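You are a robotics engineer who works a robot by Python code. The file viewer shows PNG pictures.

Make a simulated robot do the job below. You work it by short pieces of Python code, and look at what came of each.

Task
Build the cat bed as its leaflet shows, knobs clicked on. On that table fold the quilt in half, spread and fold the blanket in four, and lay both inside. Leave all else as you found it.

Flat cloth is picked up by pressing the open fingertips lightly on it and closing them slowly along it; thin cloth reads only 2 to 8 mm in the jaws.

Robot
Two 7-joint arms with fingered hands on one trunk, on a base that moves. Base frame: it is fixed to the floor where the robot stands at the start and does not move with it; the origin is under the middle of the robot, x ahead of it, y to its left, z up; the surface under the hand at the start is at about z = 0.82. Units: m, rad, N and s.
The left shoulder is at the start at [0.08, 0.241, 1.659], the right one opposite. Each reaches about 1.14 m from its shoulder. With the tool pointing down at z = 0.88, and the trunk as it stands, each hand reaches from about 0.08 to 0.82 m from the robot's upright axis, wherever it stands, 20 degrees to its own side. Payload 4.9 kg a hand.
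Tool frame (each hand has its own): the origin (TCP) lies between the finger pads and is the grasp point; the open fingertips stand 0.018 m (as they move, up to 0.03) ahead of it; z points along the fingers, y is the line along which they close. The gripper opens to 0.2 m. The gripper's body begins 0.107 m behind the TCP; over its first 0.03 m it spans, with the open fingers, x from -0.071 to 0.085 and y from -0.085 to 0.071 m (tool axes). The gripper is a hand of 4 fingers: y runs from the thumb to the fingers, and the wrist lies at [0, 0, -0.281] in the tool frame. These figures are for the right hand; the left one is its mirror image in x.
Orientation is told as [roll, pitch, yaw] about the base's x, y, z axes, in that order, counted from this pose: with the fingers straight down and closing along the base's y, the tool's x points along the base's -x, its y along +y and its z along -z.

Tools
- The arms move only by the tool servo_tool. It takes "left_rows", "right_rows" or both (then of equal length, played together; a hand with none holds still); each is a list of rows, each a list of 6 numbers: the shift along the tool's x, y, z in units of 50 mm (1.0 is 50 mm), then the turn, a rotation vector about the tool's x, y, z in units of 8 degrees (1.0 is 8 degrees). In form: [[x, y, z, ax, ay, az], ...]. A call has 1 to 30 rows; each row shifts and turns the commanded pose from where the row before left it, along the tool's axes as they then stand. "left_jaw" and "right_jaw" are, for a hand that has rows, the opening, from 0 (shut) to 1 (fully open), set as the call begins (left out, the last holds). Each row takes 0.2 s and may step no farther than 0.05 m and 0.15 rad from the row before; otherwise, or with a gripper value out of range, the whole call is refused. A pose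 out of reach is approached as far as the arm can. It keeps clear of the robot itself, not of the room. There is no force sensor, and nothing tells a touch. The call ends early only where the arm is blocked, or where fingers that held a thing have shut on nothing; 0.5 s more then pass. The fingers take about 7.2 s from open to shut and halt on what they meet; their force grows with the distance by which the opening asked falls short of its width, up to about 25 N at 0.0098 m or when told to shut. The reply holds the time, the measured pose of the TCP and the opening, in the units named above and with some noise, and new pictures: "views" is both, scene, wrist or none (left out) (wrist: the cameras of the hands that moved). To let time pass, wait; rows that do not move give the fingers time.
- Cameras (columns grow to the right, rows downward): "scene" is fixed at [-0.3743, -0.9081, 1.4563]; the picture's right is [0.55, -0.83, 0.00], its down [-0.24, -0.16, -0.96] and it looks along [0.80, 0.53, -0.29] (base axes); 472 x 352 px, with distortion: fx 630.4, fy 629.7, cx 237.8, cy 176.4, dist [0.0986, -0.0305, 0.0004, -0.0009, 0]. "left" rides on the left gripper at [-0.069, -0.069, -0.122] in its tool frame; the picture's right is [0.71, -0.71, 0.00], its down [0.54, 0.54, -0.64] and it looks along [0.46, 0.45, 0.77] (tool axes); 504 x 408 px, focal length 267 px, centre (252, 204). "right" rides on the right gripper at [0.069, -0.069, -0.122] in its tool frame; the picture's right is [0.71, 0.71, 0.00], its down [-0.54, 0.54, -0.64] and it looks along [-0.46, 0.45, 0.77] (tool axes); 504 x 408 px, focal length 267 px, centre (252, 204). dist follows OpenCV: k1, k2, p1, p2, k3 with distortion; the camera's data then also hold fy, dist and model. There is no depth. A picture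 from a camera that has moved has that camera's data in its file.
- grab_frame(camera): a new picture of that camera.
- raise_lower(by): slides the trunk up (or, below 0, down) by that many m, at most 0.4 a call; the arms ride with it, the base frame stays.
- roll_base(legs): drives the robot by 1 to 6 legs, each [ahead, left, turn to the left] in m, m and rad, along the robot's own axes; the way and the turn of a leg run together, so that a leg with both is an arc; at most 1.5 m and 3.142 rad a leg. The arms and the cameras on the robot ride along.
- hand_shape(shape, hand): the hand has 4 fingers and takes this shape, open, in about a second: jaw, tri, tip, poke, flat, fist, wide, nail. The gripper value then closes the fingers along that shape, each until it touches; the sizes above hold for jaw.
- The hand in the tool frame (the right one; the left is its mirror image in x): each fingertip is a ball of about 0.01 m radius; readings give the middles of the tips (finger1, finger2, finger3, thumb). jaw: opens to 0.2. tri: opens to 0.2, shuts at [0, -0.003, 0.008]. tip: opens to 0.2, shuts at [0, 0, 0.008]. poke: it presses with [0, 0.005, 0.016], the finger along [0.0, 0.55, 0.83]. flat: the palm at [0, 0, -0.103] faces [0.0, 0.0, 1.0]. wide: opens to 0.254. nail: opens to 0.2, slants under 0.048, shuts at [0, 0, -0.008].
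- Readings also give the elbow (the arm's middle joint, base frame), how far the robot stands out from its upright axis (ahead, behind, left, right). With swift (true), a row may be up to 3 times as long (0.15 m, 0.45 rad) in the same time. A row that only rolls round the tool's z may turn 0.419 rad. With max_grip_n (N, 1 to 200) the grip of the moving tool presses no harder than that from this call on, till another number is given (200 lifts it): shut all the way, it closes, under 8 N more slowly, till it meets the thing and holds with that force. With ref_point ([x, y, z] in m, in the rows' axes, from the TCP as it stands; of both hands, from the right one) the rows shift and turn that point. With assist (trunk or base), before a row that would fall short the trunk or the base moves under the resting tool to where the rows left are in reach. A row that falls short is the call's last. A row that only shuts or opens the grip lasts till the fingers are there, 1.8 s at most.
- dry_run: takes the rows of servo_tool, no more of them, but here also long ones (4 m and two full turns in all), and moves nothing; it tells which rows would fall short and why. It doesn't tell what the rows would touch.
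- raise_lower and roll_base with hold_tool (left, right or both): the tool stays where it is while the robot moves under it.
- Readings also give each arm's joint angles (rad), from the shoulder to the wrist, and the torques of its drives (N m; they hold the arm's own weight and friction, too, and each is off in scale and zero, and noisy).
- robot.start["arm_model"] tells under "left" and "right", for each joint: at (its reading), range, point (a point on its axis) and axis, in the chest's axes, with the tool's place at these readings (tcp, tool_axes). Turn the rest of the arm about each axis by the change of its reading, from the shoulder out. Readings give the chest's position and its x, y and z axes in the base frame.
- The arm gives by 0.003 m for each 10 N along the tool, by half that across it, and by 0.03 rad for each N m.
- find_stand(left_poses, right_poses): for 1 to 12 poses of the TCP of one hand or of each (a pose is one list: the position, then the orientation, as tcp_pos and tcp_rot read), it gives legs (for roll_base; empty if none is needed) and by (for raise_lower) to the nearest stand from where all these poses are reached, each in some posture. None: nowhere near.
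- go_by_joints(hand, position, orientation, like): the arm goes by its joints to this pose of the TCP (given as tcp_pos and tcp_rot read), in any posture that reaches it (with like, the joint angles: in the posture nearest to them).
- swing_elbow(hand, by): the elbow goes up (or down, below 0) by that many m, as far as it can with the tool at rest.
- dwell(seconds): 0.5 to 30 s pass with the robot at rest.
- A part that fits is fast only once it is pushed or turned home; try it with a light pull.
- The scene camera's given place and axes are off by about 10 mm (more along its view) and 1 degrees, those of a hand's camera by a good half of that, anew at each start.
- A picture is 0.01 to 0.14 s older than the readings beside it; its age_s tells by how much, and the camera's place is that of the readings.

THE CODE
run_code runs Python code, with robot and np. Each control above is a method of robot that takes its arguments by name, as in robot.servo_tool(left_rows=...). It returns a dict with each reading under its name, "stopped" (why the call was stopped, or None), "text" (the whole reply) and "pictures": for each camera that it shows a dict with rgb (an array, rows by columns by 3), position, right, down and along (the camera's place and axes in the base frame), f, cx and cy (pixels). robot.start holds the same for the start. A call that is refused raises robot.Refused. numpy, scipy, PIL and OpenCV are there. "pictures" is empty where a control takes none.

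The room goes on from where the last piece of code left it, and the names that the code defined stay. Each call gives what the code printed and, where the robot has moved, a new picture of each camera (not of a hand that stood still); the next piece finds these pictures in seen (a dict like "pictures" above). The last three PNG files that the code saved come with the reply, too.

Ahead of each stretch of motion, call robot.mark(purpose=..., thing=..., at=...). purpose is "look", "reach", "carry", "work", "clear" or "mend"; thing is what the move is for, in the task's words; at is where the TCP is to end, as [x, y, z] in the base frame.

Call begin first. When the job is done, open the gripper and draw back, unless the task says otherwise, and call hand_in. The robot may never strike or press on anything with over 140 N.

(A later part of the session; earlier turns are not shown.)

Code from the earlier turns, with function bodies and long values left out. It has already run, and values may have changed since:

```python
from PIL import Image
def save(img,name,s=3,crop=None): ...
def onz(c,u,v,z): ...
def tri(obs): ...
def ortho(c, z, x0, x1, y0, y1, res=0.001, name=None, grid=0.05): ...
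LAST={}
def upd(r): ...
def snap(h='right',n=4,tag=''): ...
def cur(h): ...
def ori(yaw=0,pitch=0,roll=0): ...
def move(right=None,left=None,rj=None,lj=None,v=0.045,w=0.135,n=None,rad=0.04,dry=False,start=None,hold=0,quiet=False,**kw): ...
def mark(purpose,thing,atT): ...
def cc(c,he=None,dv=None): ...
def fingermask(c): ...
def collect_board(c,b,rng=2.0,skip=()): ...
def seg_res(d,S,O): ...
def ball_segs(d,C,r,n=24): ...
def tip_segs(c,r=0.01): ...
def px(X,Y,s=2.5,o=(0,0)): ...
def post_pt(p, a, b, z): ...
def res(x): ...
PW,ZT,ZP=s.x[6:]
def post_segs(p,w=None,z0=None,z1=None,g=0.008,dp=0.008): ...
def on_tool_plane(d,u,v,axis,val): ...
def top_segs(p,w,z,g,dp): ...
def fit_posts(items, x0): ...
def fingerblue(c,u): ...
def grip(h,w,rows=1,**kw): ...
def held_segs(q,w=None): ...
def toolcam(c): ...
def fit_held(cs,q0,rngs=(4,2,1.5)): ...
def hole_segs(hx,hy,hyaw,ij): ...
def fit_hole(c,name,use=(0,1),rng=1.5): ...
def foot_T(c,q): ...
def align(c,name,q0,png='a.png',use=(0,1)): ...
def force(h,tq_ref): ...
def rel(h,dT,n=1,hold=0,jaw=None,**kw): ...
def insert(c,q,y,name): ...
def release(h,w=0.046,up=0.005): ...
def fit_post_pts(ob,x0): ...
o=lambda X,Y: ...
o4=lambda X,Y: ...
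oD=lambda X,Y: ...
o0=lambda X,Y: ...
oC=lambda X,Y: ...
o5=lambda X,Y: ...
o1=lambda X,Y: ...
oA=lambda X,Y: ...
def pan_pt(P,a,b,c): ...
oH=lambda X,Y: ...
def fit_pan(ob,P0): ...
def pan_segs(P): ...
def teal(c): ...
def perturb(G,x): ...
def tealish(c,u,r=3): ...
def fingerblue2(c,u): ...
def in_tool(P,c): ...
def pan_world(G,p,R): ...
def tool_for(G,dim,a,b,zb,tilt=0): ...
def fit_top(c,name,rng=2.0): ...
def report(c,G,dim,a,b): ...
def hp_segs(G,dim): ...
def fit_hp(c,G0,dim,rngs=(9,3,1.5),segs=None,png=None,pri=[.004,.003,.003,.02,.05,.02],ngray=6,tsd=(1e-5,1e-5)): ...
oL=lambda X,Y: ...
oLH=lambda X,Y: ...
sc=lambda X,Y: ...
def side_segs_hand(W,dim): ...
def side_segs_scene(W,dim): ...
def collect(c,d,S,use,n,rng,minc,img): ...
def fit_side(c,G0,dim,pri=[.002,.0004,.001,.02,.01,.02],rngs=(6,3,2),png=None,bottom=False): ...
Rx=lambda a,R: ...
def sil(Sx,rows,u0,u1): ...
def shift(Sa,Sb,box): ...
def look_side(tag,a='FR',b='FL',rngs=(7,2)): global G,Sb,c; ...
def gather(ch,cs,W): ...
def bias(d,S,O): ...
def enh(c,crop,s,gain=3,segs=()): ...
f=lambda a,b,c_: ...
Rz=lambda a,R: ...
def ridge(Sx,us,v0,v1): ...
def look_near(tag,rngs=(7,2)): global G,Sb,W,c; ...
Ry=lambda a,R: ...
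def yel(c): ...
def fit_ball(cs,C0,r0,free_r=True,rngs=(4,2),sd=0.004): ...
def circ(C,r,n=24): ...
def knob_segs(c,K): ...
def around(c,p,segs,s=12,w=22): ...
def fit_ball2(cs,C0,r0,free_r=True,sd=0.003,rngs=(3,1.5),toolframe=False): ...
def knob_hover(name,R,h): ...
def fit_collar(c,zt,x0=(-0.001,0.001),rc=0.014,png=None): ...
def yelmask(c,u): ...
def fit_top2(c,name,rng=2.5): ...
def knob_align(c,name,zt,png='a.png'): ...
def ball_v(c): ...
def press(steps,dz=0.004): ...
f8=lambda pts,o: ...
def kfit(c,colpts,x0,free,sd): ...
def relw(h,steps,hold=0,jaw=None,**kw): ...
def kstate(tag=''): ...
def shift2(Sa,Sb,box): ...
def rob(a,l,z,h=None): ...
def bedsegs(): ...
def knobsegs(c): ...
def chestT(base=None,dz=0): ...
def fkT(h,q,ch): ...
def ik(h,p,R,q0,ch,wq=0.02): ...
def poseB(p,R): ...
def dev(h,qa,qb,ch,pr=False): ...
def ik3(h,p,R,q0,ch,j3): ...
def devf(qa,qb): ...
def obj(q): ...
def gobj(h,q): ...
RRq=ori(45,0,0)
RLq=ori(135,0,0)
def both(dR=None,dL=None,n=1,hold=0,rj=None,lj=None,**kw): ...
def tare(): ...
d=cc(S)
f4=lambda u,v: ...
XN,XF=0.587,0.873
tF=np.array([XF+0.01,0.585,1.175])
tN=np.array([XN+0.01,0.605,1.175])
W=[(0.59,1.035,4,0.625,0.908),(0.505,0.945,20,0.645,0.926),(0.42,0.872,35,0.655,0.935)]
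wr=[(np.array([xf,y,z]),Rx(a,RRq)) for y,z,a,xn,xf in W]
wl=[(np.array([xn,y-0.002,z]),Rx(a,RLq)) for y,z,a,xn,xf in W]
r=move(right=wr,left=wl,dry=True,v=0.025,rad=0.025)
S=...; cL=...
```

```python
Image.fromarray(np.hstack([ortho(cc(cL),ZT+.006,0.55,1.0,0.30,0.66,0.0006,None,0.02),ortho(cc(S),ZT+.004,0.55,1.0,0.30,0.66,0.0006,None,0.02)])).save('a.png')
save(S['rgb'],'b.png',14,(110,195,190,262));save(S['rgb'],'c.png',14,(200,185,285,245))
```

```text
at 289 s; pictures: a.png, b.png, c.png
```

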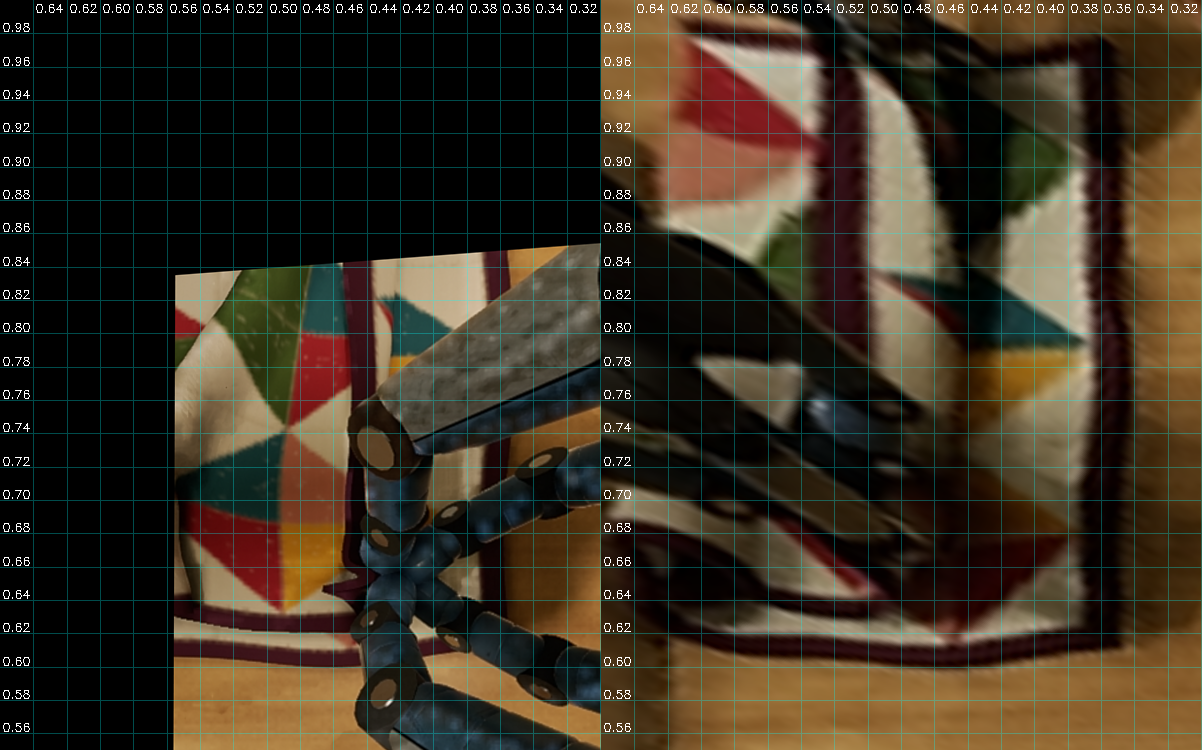

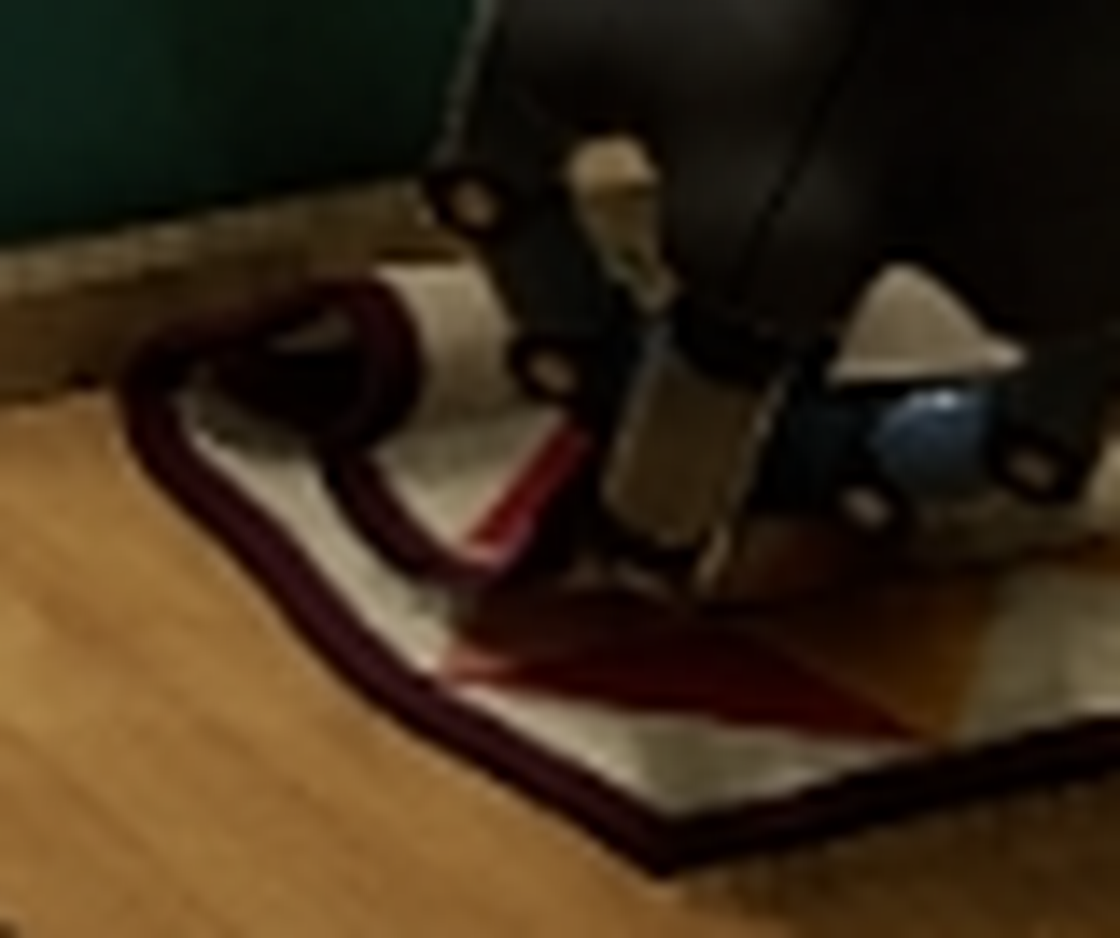

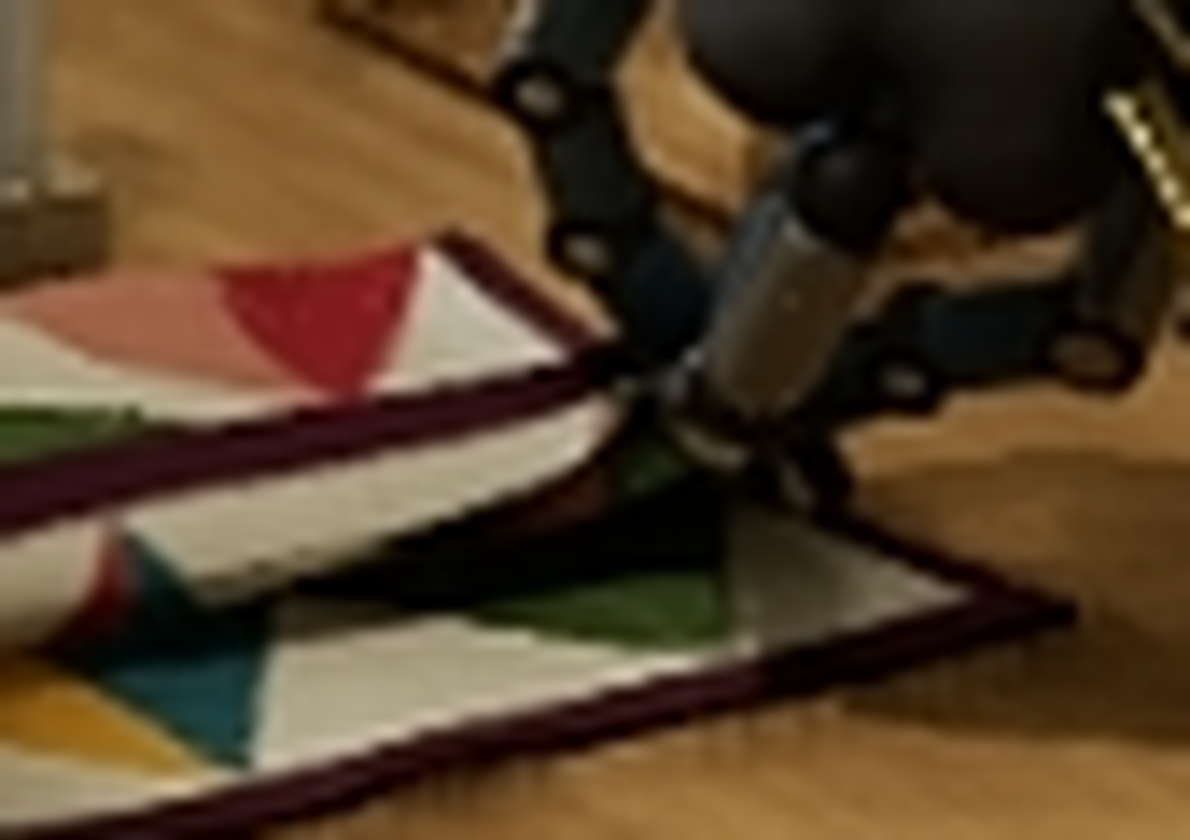

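```python
for aL in(40,48,55):
    wr=[(np.array([0.925,0.37,0.885]),Rx(58,RRq))];wl=[(np.array([0.640,0.366,0.885]),Rx(aL,RLq))]
    r=move(right=wr,left=wl,dry=True,v=0.02)
```

```text
4 rows: every row is in reach
left fingertips at the last pose, as now bent (base frame): [[0.728, 0.092, 0.888], [0.725, 0.083, 0.879], [0.737, 0.08, 0.885], [0.746, 0.09, 0.888]]
right fingertips at the last pose, as now bent (base frame): [[0.986, -0.024, 0.875], [0.99, -0.013, 0.892], [1.009, -0.021, 0.892], [1.004, -0.031, 0.874]]
4 rows: left hand would fall short: row 4 (row 4: the arm is stretched; short by 0.01 m and 0.035 rad; the last pose is in reach with the trunk moved by -0.15 m; with assist the robot looks for a place from which the rows are in reach)
left fingertips at the last pose, as now bent (base frame): [[0.728, 0.092, 0.889], [0.725, 0.083, 0.879], [0.737, 0.08, 0.884], [0.746, 0.089, 0.889]]
right fingertips at the last pose, as now bent (base frame): [[0.986, -0.024, 0.875], [0.99, -0.013, 0.892], [1.009, -0.021, 0.892], [1.004, -0.031, 0.874]]
4 rows: left hand would fall short: row 3, 4 (row 3: the arm is stretched; short by 0.014 m and 0.087 rad; the last pose is in reach with the trunk moved by -0.1 m; with assist the robot looks for a place from which the rows are in reach)
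left fingertips at the last pose, as now bent (base frame): [[0.728, 0.092, 0.889], [0.726, 0.084, 0.878], [0.737, 0.08, 0.884], [0.746, 0.089, 0.891]]
right fingertips at the last pose, as now bent (base frame): [[0.986, -0.024, 0.875], [0.99, -0.013, 0.892], [1.009, -0.021, 0.892], [1.004, -0.031, 0.874]]
at 289 s; pictures: scene
```

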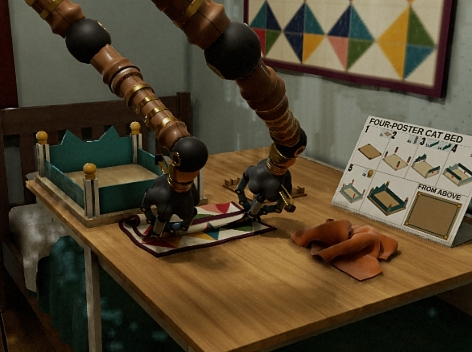

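```python
wr=[(np.array([0.925,0.372,0.885]),Rx(50,RRq))];wl=[(np.array([0.640,0.368,0.885]),Rx(41,RLq))]
mark('work','quilt',wr[-1][0]);move(right=wr,left=wl,v=0.015)
S=snap('scene',8,'quilt fold2');save(S['rgb'],'b.png',6.5,(105,165,305,275))
cR=snap('right',4,'quilt fold2');cL=snap('left',4,'quilt fold2')
Image.fromarray(np.hstack([ortho(cc(cL),ZT+.006,0.55,1.0,0.30,0.66,0.0006,None,0.02),ortho(cc(S),ZT+.004,0.55,1.0,0.30,0.66,0.0006,None,0.02)])).save('a.png')
```

```text
right T [0.9252 0.373  0.8856] rpy [ 40.22 -32.86  32.8 ] w 0.0254 q [0.908, 0.719, -1.655, 0.84, 1.974, -0.941, -2.63] elb [0.6  0.07 1.31]
   rows 5 err mm [0.2 1.  0.6] deg [ 0.1  -0.01  0.12] t 290.9
left T [0.6401 0.3687 0.8849] rpy [-31.49 -27.59 143.23] w 0.0218 q [-0.733, 0.81, -1.55, 0.614, 0.873, -1.674, -1.012] elb [0.51 0.5  1.34]
   rows 5 err mm [ 0.1  0.7 -0.1] deg [-0.09  0.01  0.31] t 290.9
at 291 s; pictures: scene, right, left, b.png, a.png
```

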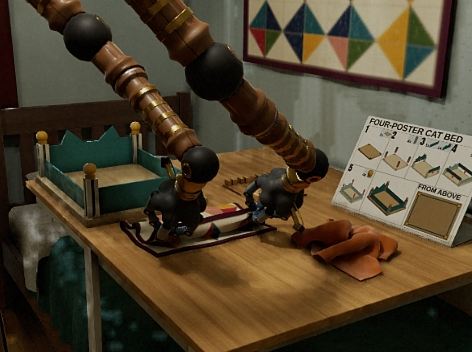

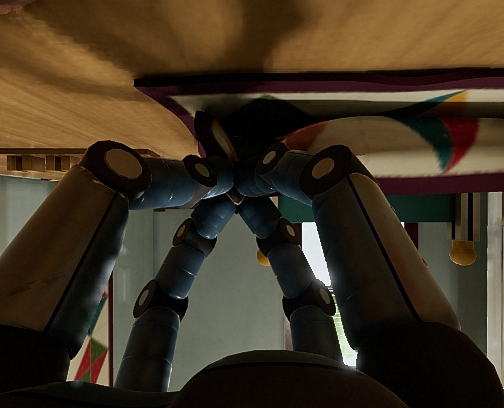

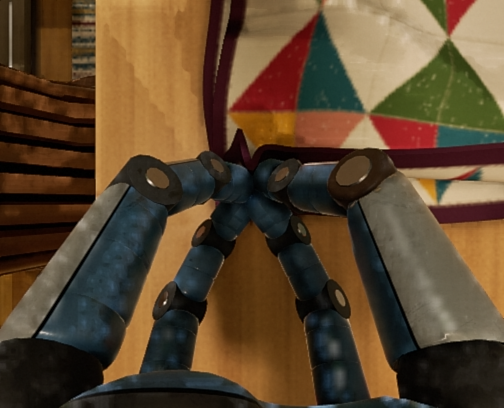

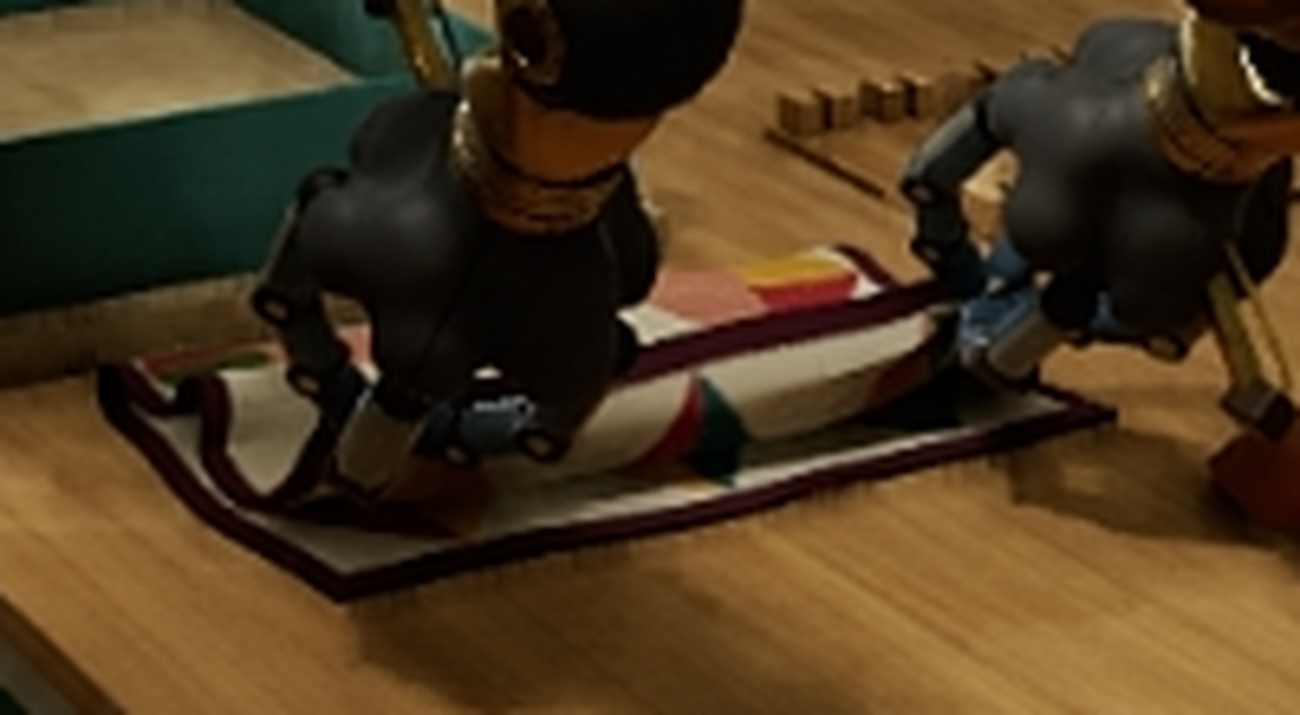

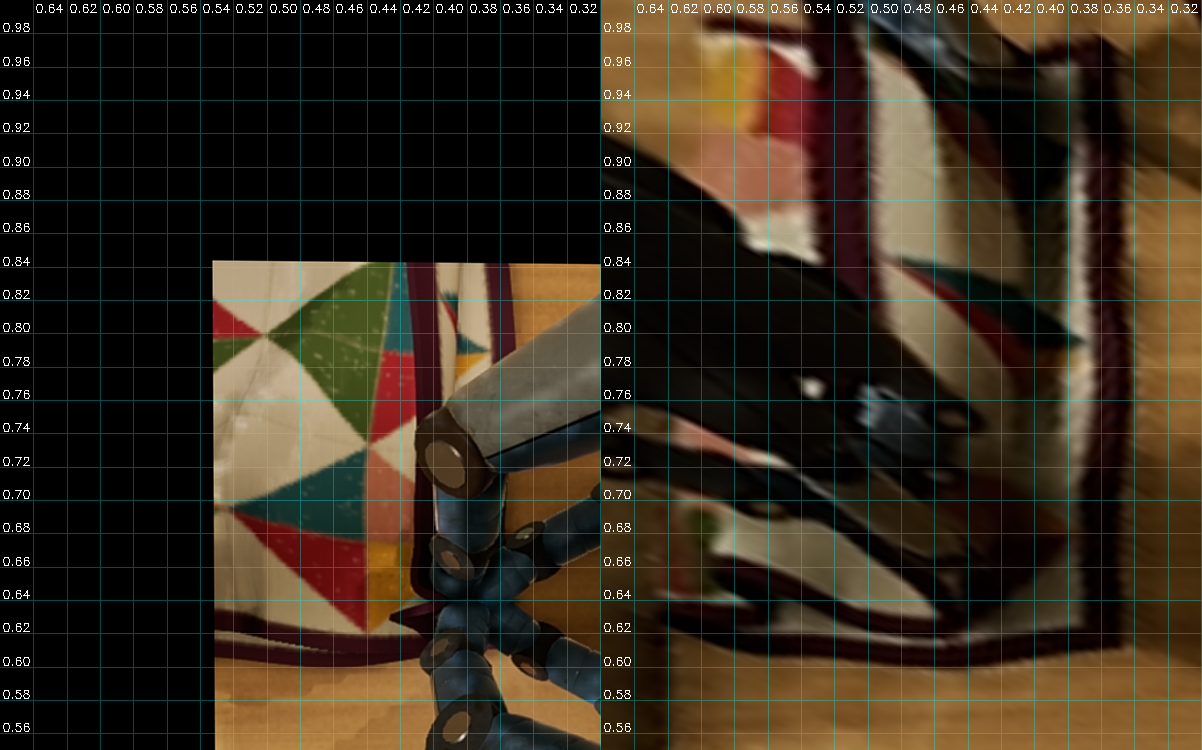

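```python
mark('clear','quilt',[0.925,0.34,0.95])
both([0,0,0],[0,0,0],1,hold=4,rj=0.05,lj=0.05)
c1=snap('left',3,'quilt open');S1=snap('scene',4,'quilt open')
move(right=[(np.array([0.925,0.34,0.96]),Rx(30,RRq))],left=[(np.array([0.635,0.35,0.96]),Rx(22,RLq))],v=0.03)
S=snap('scene',8,'quilt fold3');save(np.vstack([S1['rgb'][175:275,105:305],S['rgb'][175:275,105:305]]),'b.png',6)
cR=snap('right',4,'quilt fold3');cL=snap('left',4,'quilt fold3')
Image.fromarray(np.hstack([ortho(cc(cL),ZT+.006,0.55,1.02,0.30,0.66,0.0008,None,0.02),ortho(cc(cR),ZT+.006,0.55,1.02,0.30,0.66,0.0008,None,0.02),ortho(cc(S),ZT+.004,0.55,1.02,0.30,0.66,0.0008,None,0.02)])).save('a.png')
```

```text
right [0.9247 0.3724 0.8855] w 0.0523 F [ 6.9 -2.3 -6.7] tipz [0.0076 0.0075 0.008  0.0086]
left [0.64   0.3682 0.8853] w 0.0495 F [-15.8   0.5 -22.1] tipz [0.0076 0.0082 0.0081 0.0077]
right T [0.9251 0.3403 0.9601] rpy [ 22.05 -20.78  41.1 ] w 0.0523 q [1.009, 1.051, -2.007, 1.349, 1.621, -0.77, -1.899] elb [ 0.64 -0.02  1.41]
   rows 4 err mm [0.1 0.3 0.1] deg [-0.06 -0.15  0.15] t 294.5
left T [0.6354 0.3498 0.9602] rpy [-15.89 -15.59 136.96] w 0.0495 q [-0.253, 0.805, -1.646, 1.326, 0.796, -1.731, -0.869] elb [0.57 0.64 1.34]
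   rows 4 err mm [ 0.4 -0.2  0.2] deg [ 0.12  0.21 -0.19] t 294.5
at 294 s; pictures: scene, right, left, b.png, a.png
```

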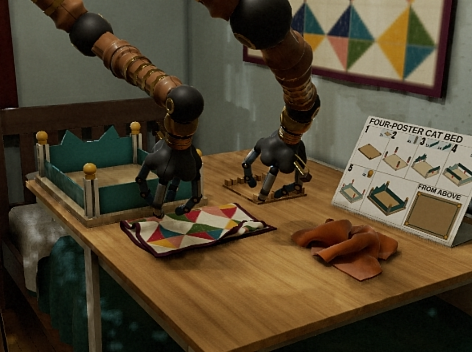

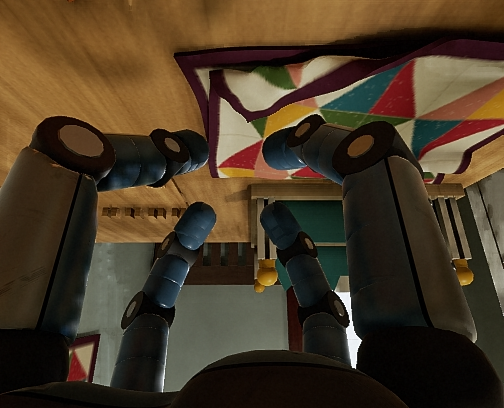

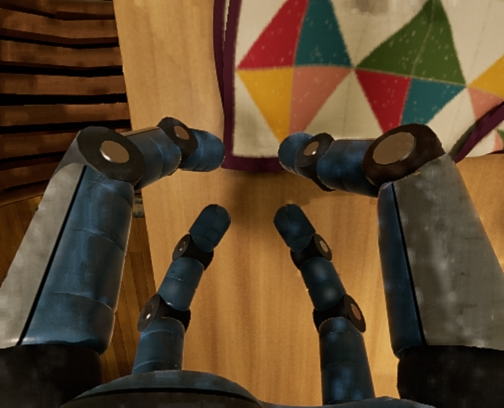

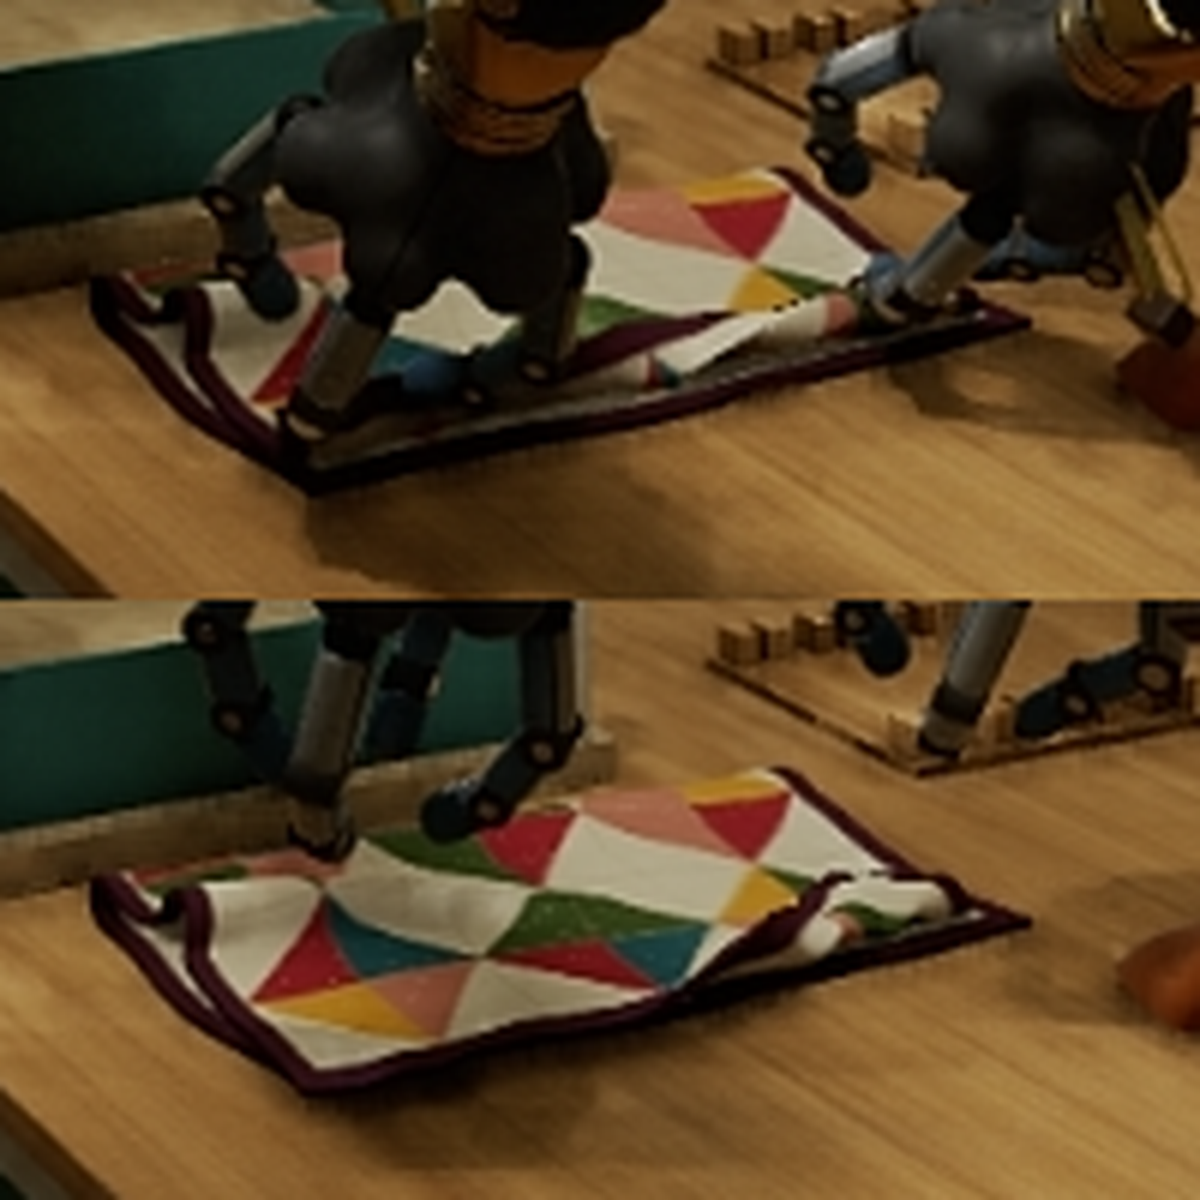

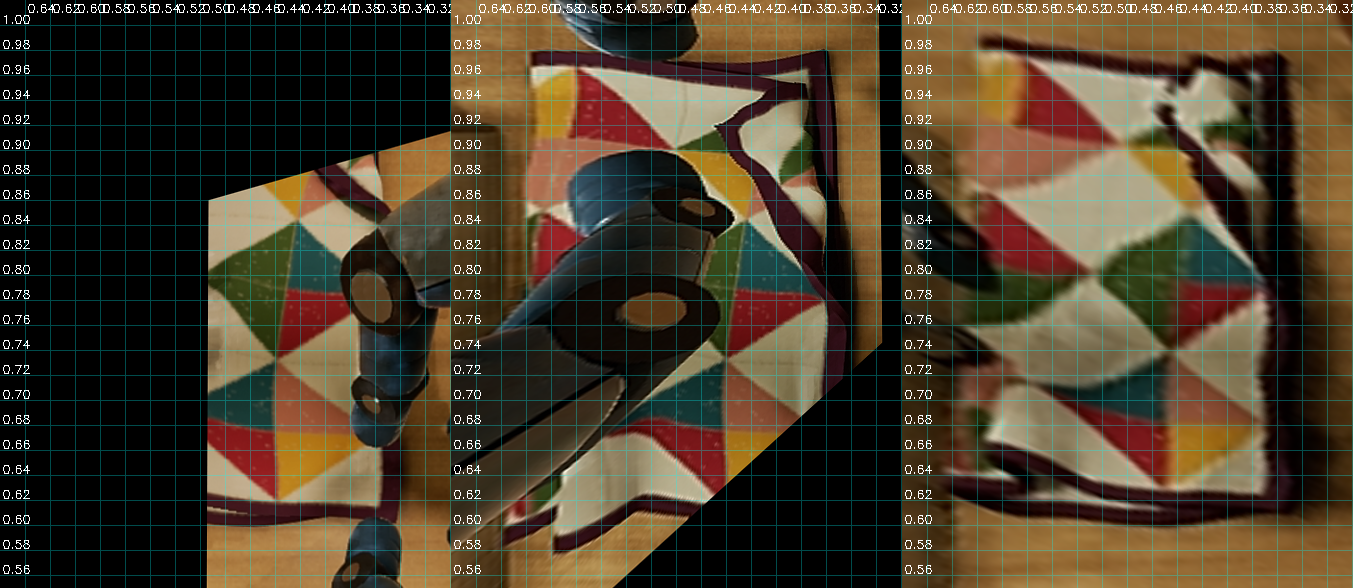

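```python
r=upd(robot.dwell(seconds=2))
S=snap('scene',8,'quilt fold4');cR=snap('right',6,'quilt fold4')
save(S['rgb'],'b.png',14,(205,195,290,250));save(cR['rgb'],'a.png',4.5,(160,20,440,190))
```

```text
at 296 s; pictures: scene, b.png, a.png
```

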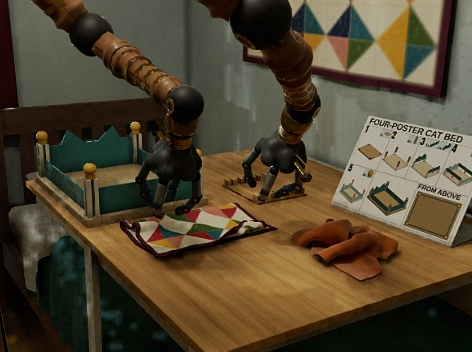

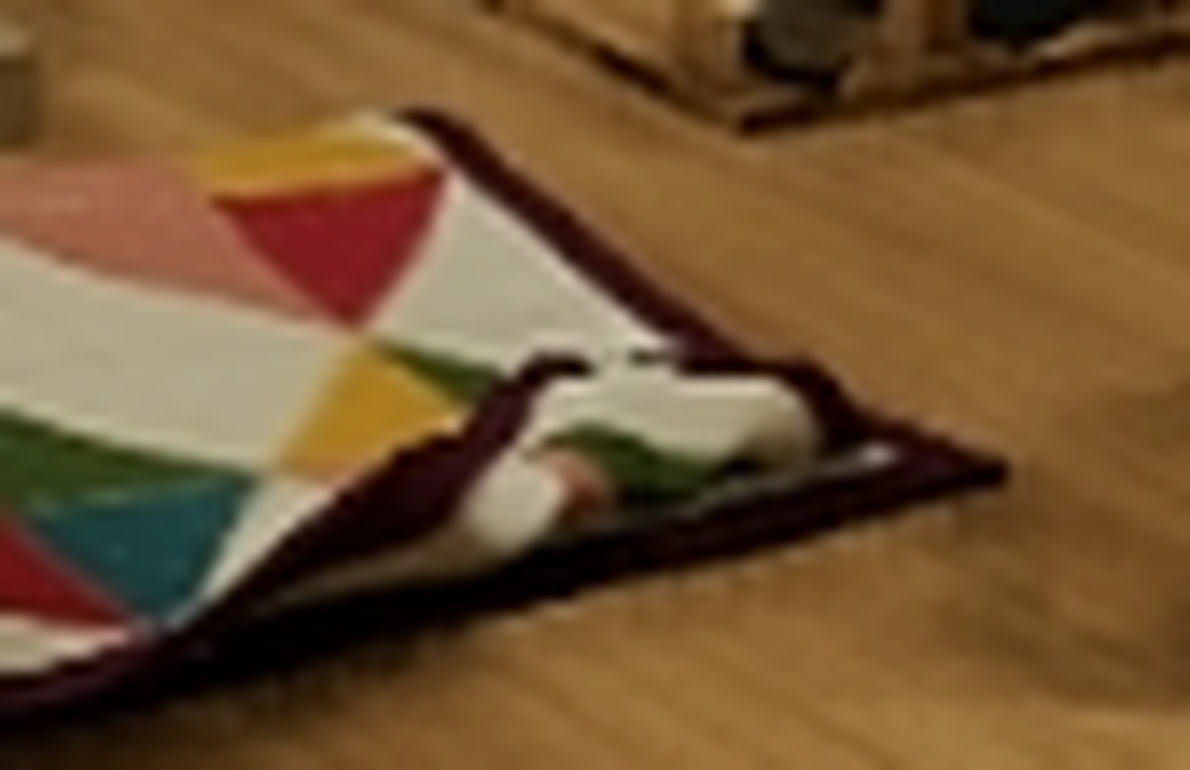

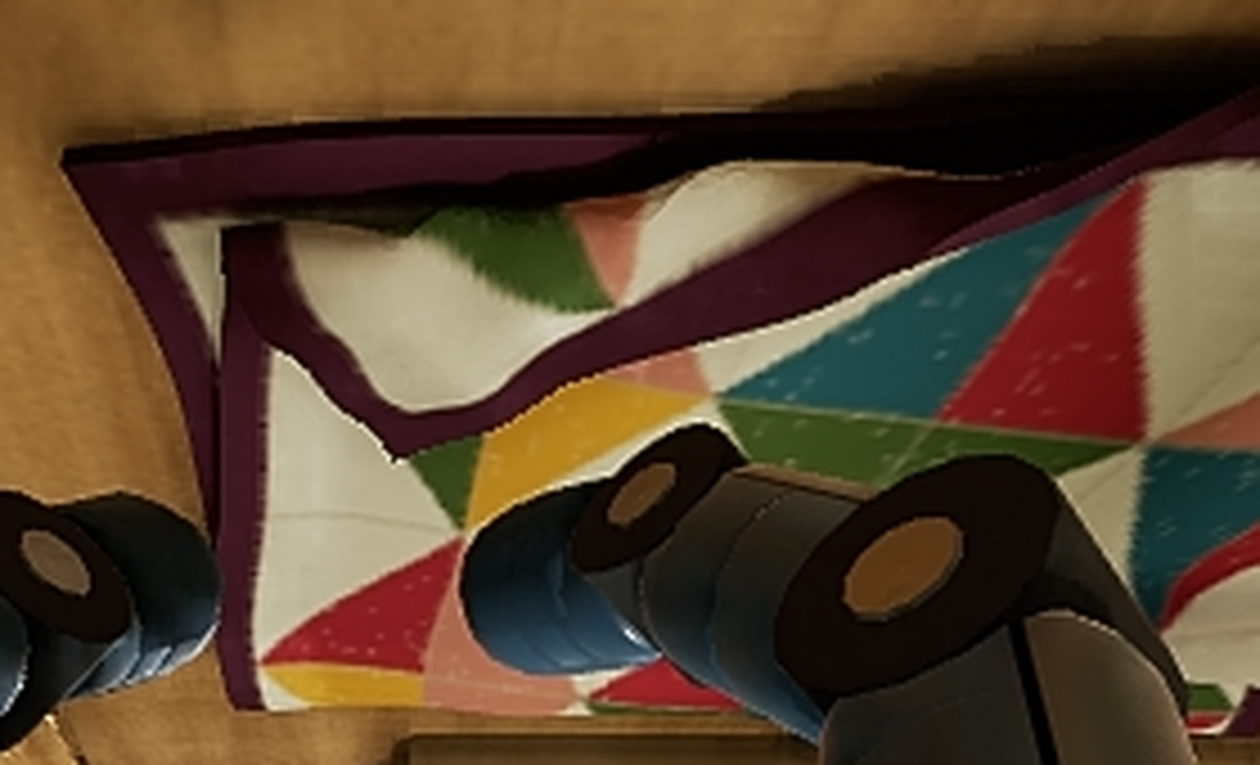

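```python
fa=lambda u,v:(160+u/4.5-.5,20+v/4.5-.5);fb=lambda u,v:(205+u/14-.5,195+v/14-.5)
dR=cc(cR);dS=cc(S)
print('tip',tri([(dR,*fa(397,461)),(dS,*fb(600,362))]))
print('tip2',tri([(dR,*fa(397,461)),(dS,*fb(540,355))]))
print('bottom corner',tri([(dR,*fa(62,163)),(dS,*fb(1005,467))]))
print('pink apex on flap',tri([(dR,*fa(620,306)),(dS,*fb(535,448))]))
print('seam X',tri([(dR,*fa(716,398)),(dS,*fb(262,472))]))
print('seam2',tri([(dR,*fa(463,537)),(dS,*fb(358,335))]))
print('centre seam far',tri([(dR,*fa(262,664)),(dS,*fb(448,170))]))
print('loop far',onz(dR,*fa(225,232),0.833).round(3),onz(dR,*fa(750,163),0.835).round(3))
```

```text
tip (array([0.92037949, 0.4237744 , 0.84048556]), [0.0046, 0.0046])
tip2 (array([0.91907946, 0.43960574, 0.83342262]), [0.0005, 0.0005])
bottom corner (array([0.98226745, 0.36655255, 0.82151375]), [0.0001, 0.0001])
pink apex on flap (array([0.87669654, 0.37566288, 0.84445542]), [0.0014, 0.0014])
seam X (array([0.8446968 , 0.42276293, 0.82856661]), [0.0001, 0.0001])
seam2 (array([0.90083816, 0.48005874, 0.82805833]), [0.0008, 0.0008])
centre seam far (array([0.96351989, 0.54700775, 0.83215625]), [0.0013, 0.0013])
loop far [0.952 0.372 0.833] [0.857 0.354 0.835]
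at 296 s; pictures: none, as the robot has not moved
```

```python
R0=ori(0,0,0)
mark('mend','quilt',[0.932,0.335,0.848])
way=[(np.array([0.914,0.47,0.93]),Rx(5,ori(8,0,0))),(np.array([0.912,0.492,0.875]),R0),(np.array([0.912,0.488,0.8485]),R0)]
move(right=way,rj=0.04,v=0.035,rad=0.02)
move(right=[(np.array([0.928,0.365,0.8482]),R0),(np.array([0.932,0.335,0.853]),R0),(np.array([0.934,0.335,0.91]),R0)],v=0.018,rad=0.012)
S=snap('scene',8,'quilt sweep');cR=snap('right',6,'quilt sweep')
save(S['rgb'],'b.png',6.5,(105,165,305,275));save(cR['rgb'],'a.png',2.4)
```

```text
right T [0.9122 0.4873 0.8483] rpy [-0.    0.   -0.14] w 0.041 q [0.302, 0.976, -1.977, 0.92, 1.251, -0.927, -0.51] elb [0.71 0.23 1.38]
   rows 10 err mm [ 0.2 -0.7 -0.2] deg [-0.    0.   -0.14] t 299.0
right T [0.9343 0.3364 0.91  ] rpy [-0.01 -0.08 -0.11] w 0.041 q [0.677, 1.112, -2.089, 1.244, 1.223, -0.972, -0.562] elb [0.72 0.08 1.43]
   rows 14 err mm [ 0.3  1.4 -0. ] deg [-0.01 -0.08 -0.11] t 302.2
at 302 s; pictures: scene, right, b.png, a.png
```

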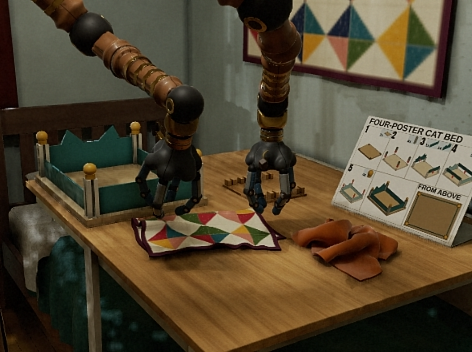

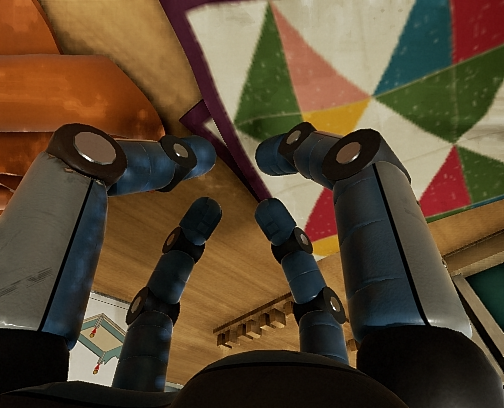

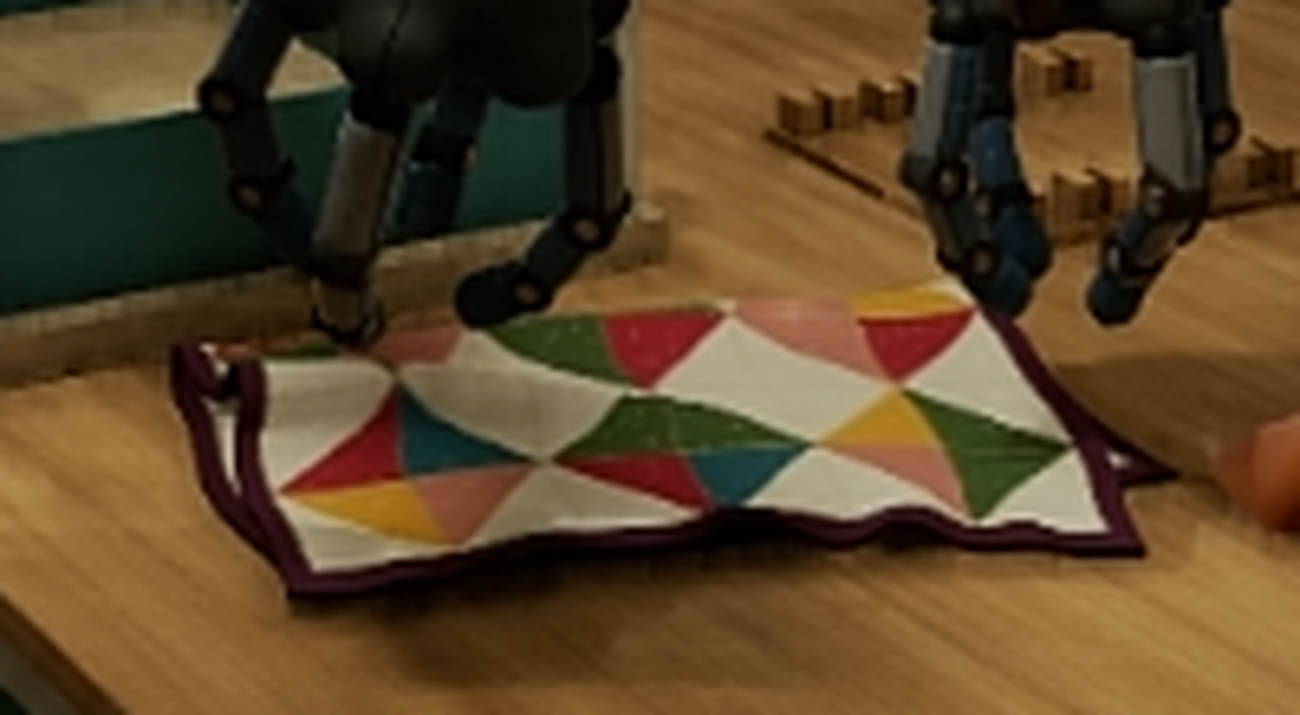

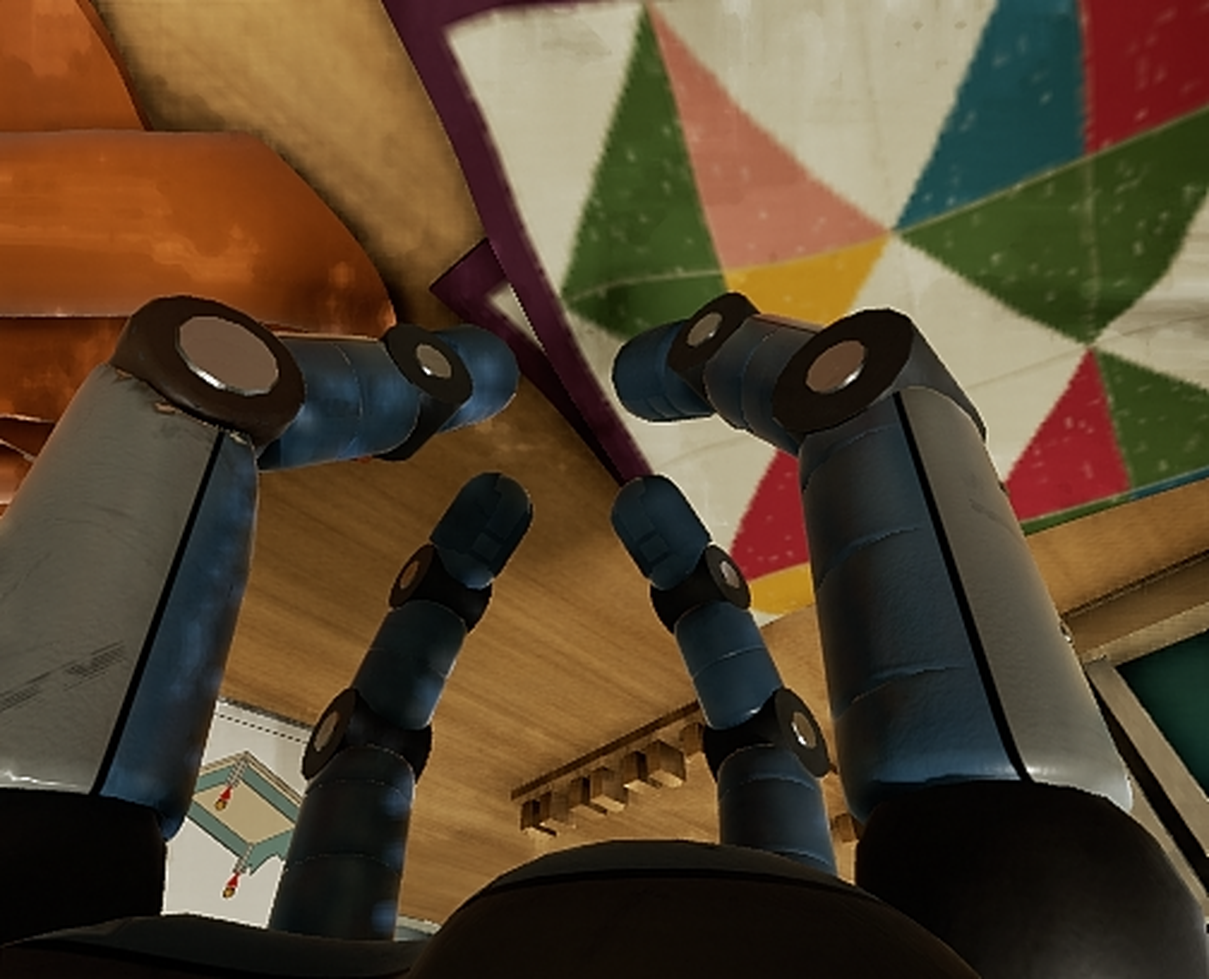

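```python
cL=snap('left',4,'quilt sweep')
Image.fromarray(np.hstack([ortho(cc(S),ZT+.006,0.52,1.04,0.2,0.66,0.0007,None,0.05),ortho(cc(cR),ZT+.006,0.52,1.04,0.2,0.66,0.0007,None,0.05)])).save('a.png')
ortho(cc(cL),ZT+.006,0.52,0.95,0.25,0.6,0.0005,'b.png',0.05)
```

```text
at 302 s; pictures: a.png, b.png
```

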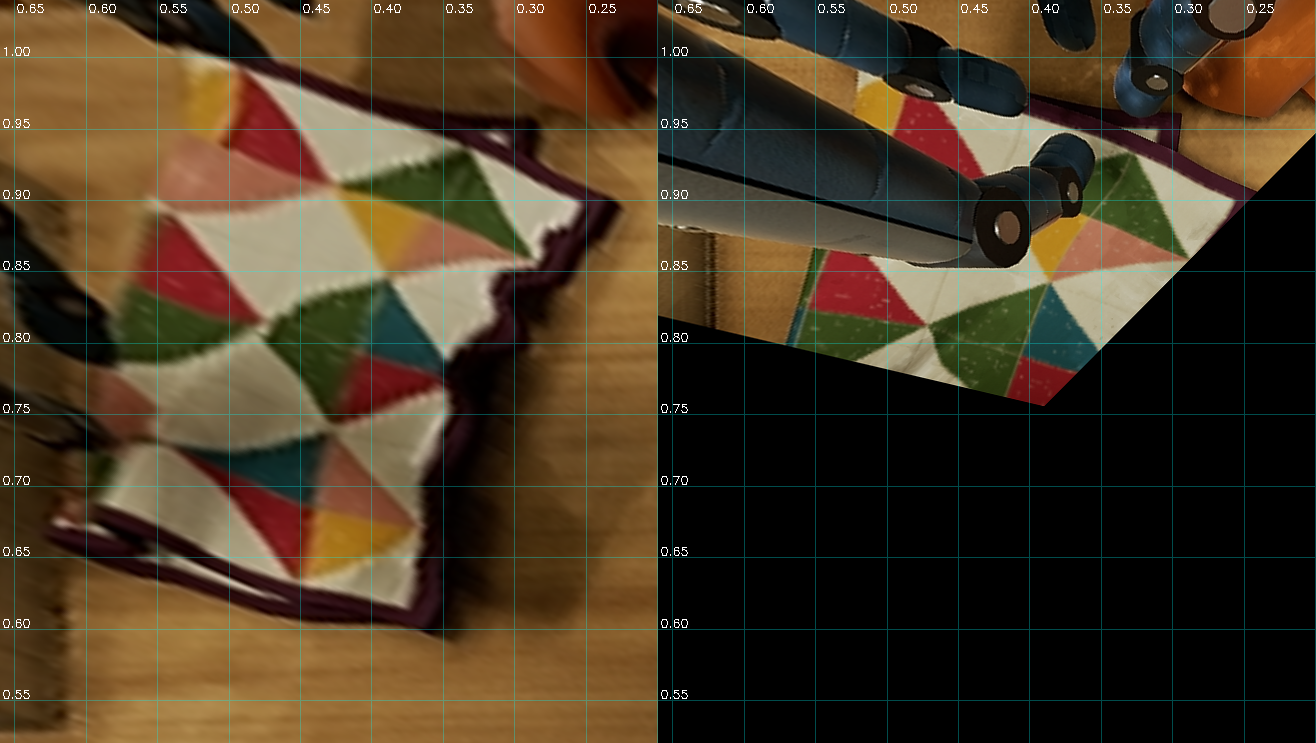

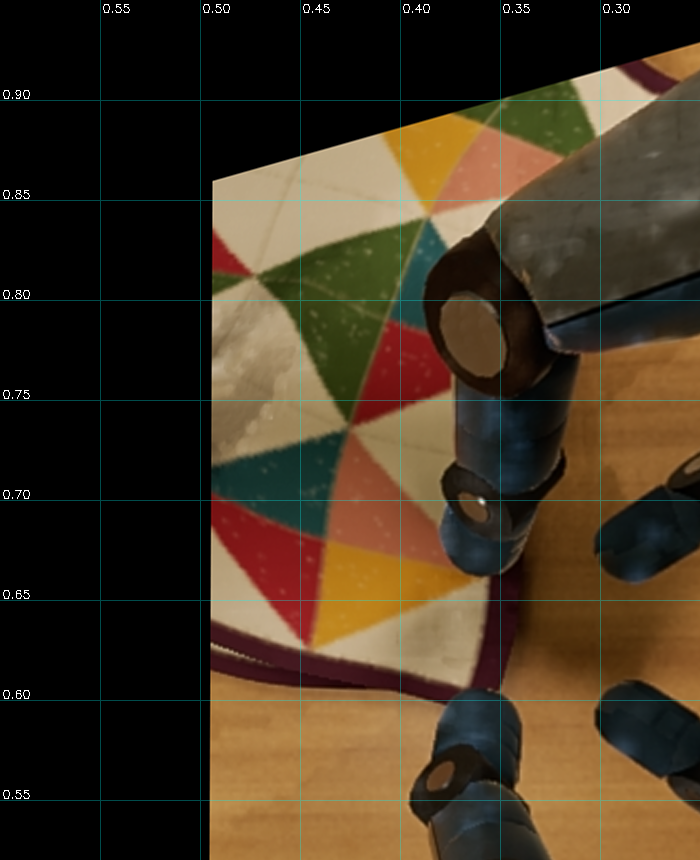

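```python
R8=ori(8,0,0)
mark('mend','quilt',[0.893,0.262,0.841])
move(right=[(np.array([0.893,0.262,0.88]),R8)],v=0.03,rj=0.04)
cR=snap('right',6,'quilt corner');ortho(cc(cR),ZT+.004,0.80,1.02,0.18,0.40,0.00025,'a.png',0.02)
```

```text
right T [0.893  0.2616 0.8805] rpy [0.06 0.15 8.26] w 0.041 q [0.831, 1.114, -2.21, 1.328, 1.175, -0.895, -0.717] elb [0.69 0.02 1.43]
   rows 5 err mm [-0.  -0.4  0.5] deg [0.03 0.16 0.26] t 303.6
at 304 s; pictures: scene, right, a.png
```

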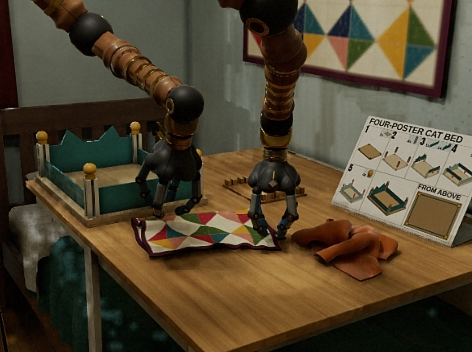

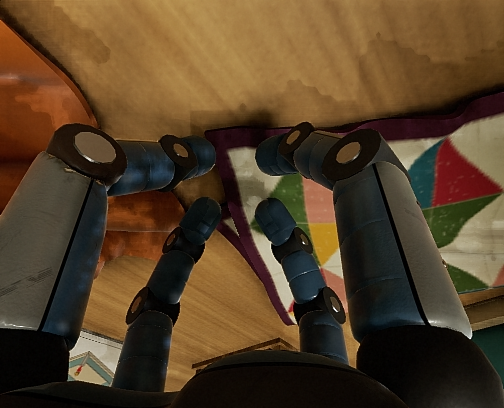

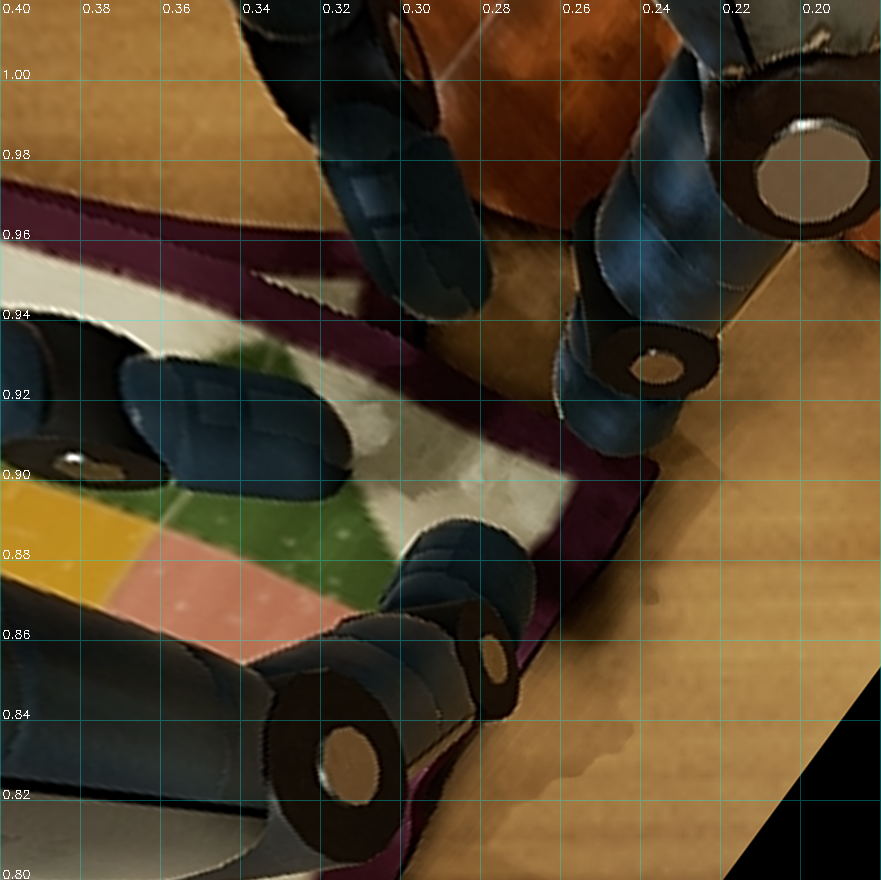

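```python
R15=ori(15,0,0);g=np.array([0.8945,0.268,0.8405])
move(right=[(g+[0,0,0.006],R15)],v=0.025,rj=0.035);tare()
both([0,0,0.840-cur('right')[0][2]],None,2)
both([0,0,0],None,1,hold=3,rj=0);print(LAST['right_fingertips'])
mark('mend','quilt',[0.915,0.29,0.875])
move(right=[(np.array([0.905,0.28,0.87]),ori(20,0,0)),(np.array([0.925,0.305,0.875]),ori(32,0,0))],v=0.02)
S=snap('scene',8,'quilt c1');cR=snap('right',6,'quilt c1')
save(S['rgb'],'b.png',6.5,(105,165,305,275));ortho(cc(cR),ZT+.004,0.80,1.05,0.18,0.43,0.0003,'a.png',0.02)
```

```text
right T [0.8945 0.2683 0.8461] rpy [-0.27  0.04 15.08] w 0.0363 q [0.778, 1.061, -2.215, 1.218, 1.182, -0.853, -0.862] elb [0.69 0.05 1.41]
   rows 2 err mm [ 0.   0.3 -0.4] deg [-0.27 -0.04  0.08] t 304.4
right [0.8948 0.2683 0.8419] w 0.0347 F [ 1.9  0.5 -1. ] tipz [0.0082 0.0078 0.0087 0.0075]
right [0.8953 0.269  0.8436] w 0.0 F [1.7 1.1 4.1] tipz [0.0082 0.008  0.0104 0.0087]
[[0.0121, -0.0004, 0.0082], [0.0014, 0.0087, 0.008], [-0.0119, -0.0002, 0.0104], [-0.0002, -0.0049, 0.0087]]
right T [0.9245 0.3045 0.8718] rpy [ 0.23  0.43 31.71] w 0.0 q [0.681, 1.103, -2.176, 1.178, 1.279, -0.878, -1.166] elb [0.71 0.08 1.42]
   rows 5 err mm [-0.5 -0.5 -3.2] deg [-0.03  0.49 -0.3 ] t 309.2
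at 309 s; pictures: scene, right, b.png, a.png
```

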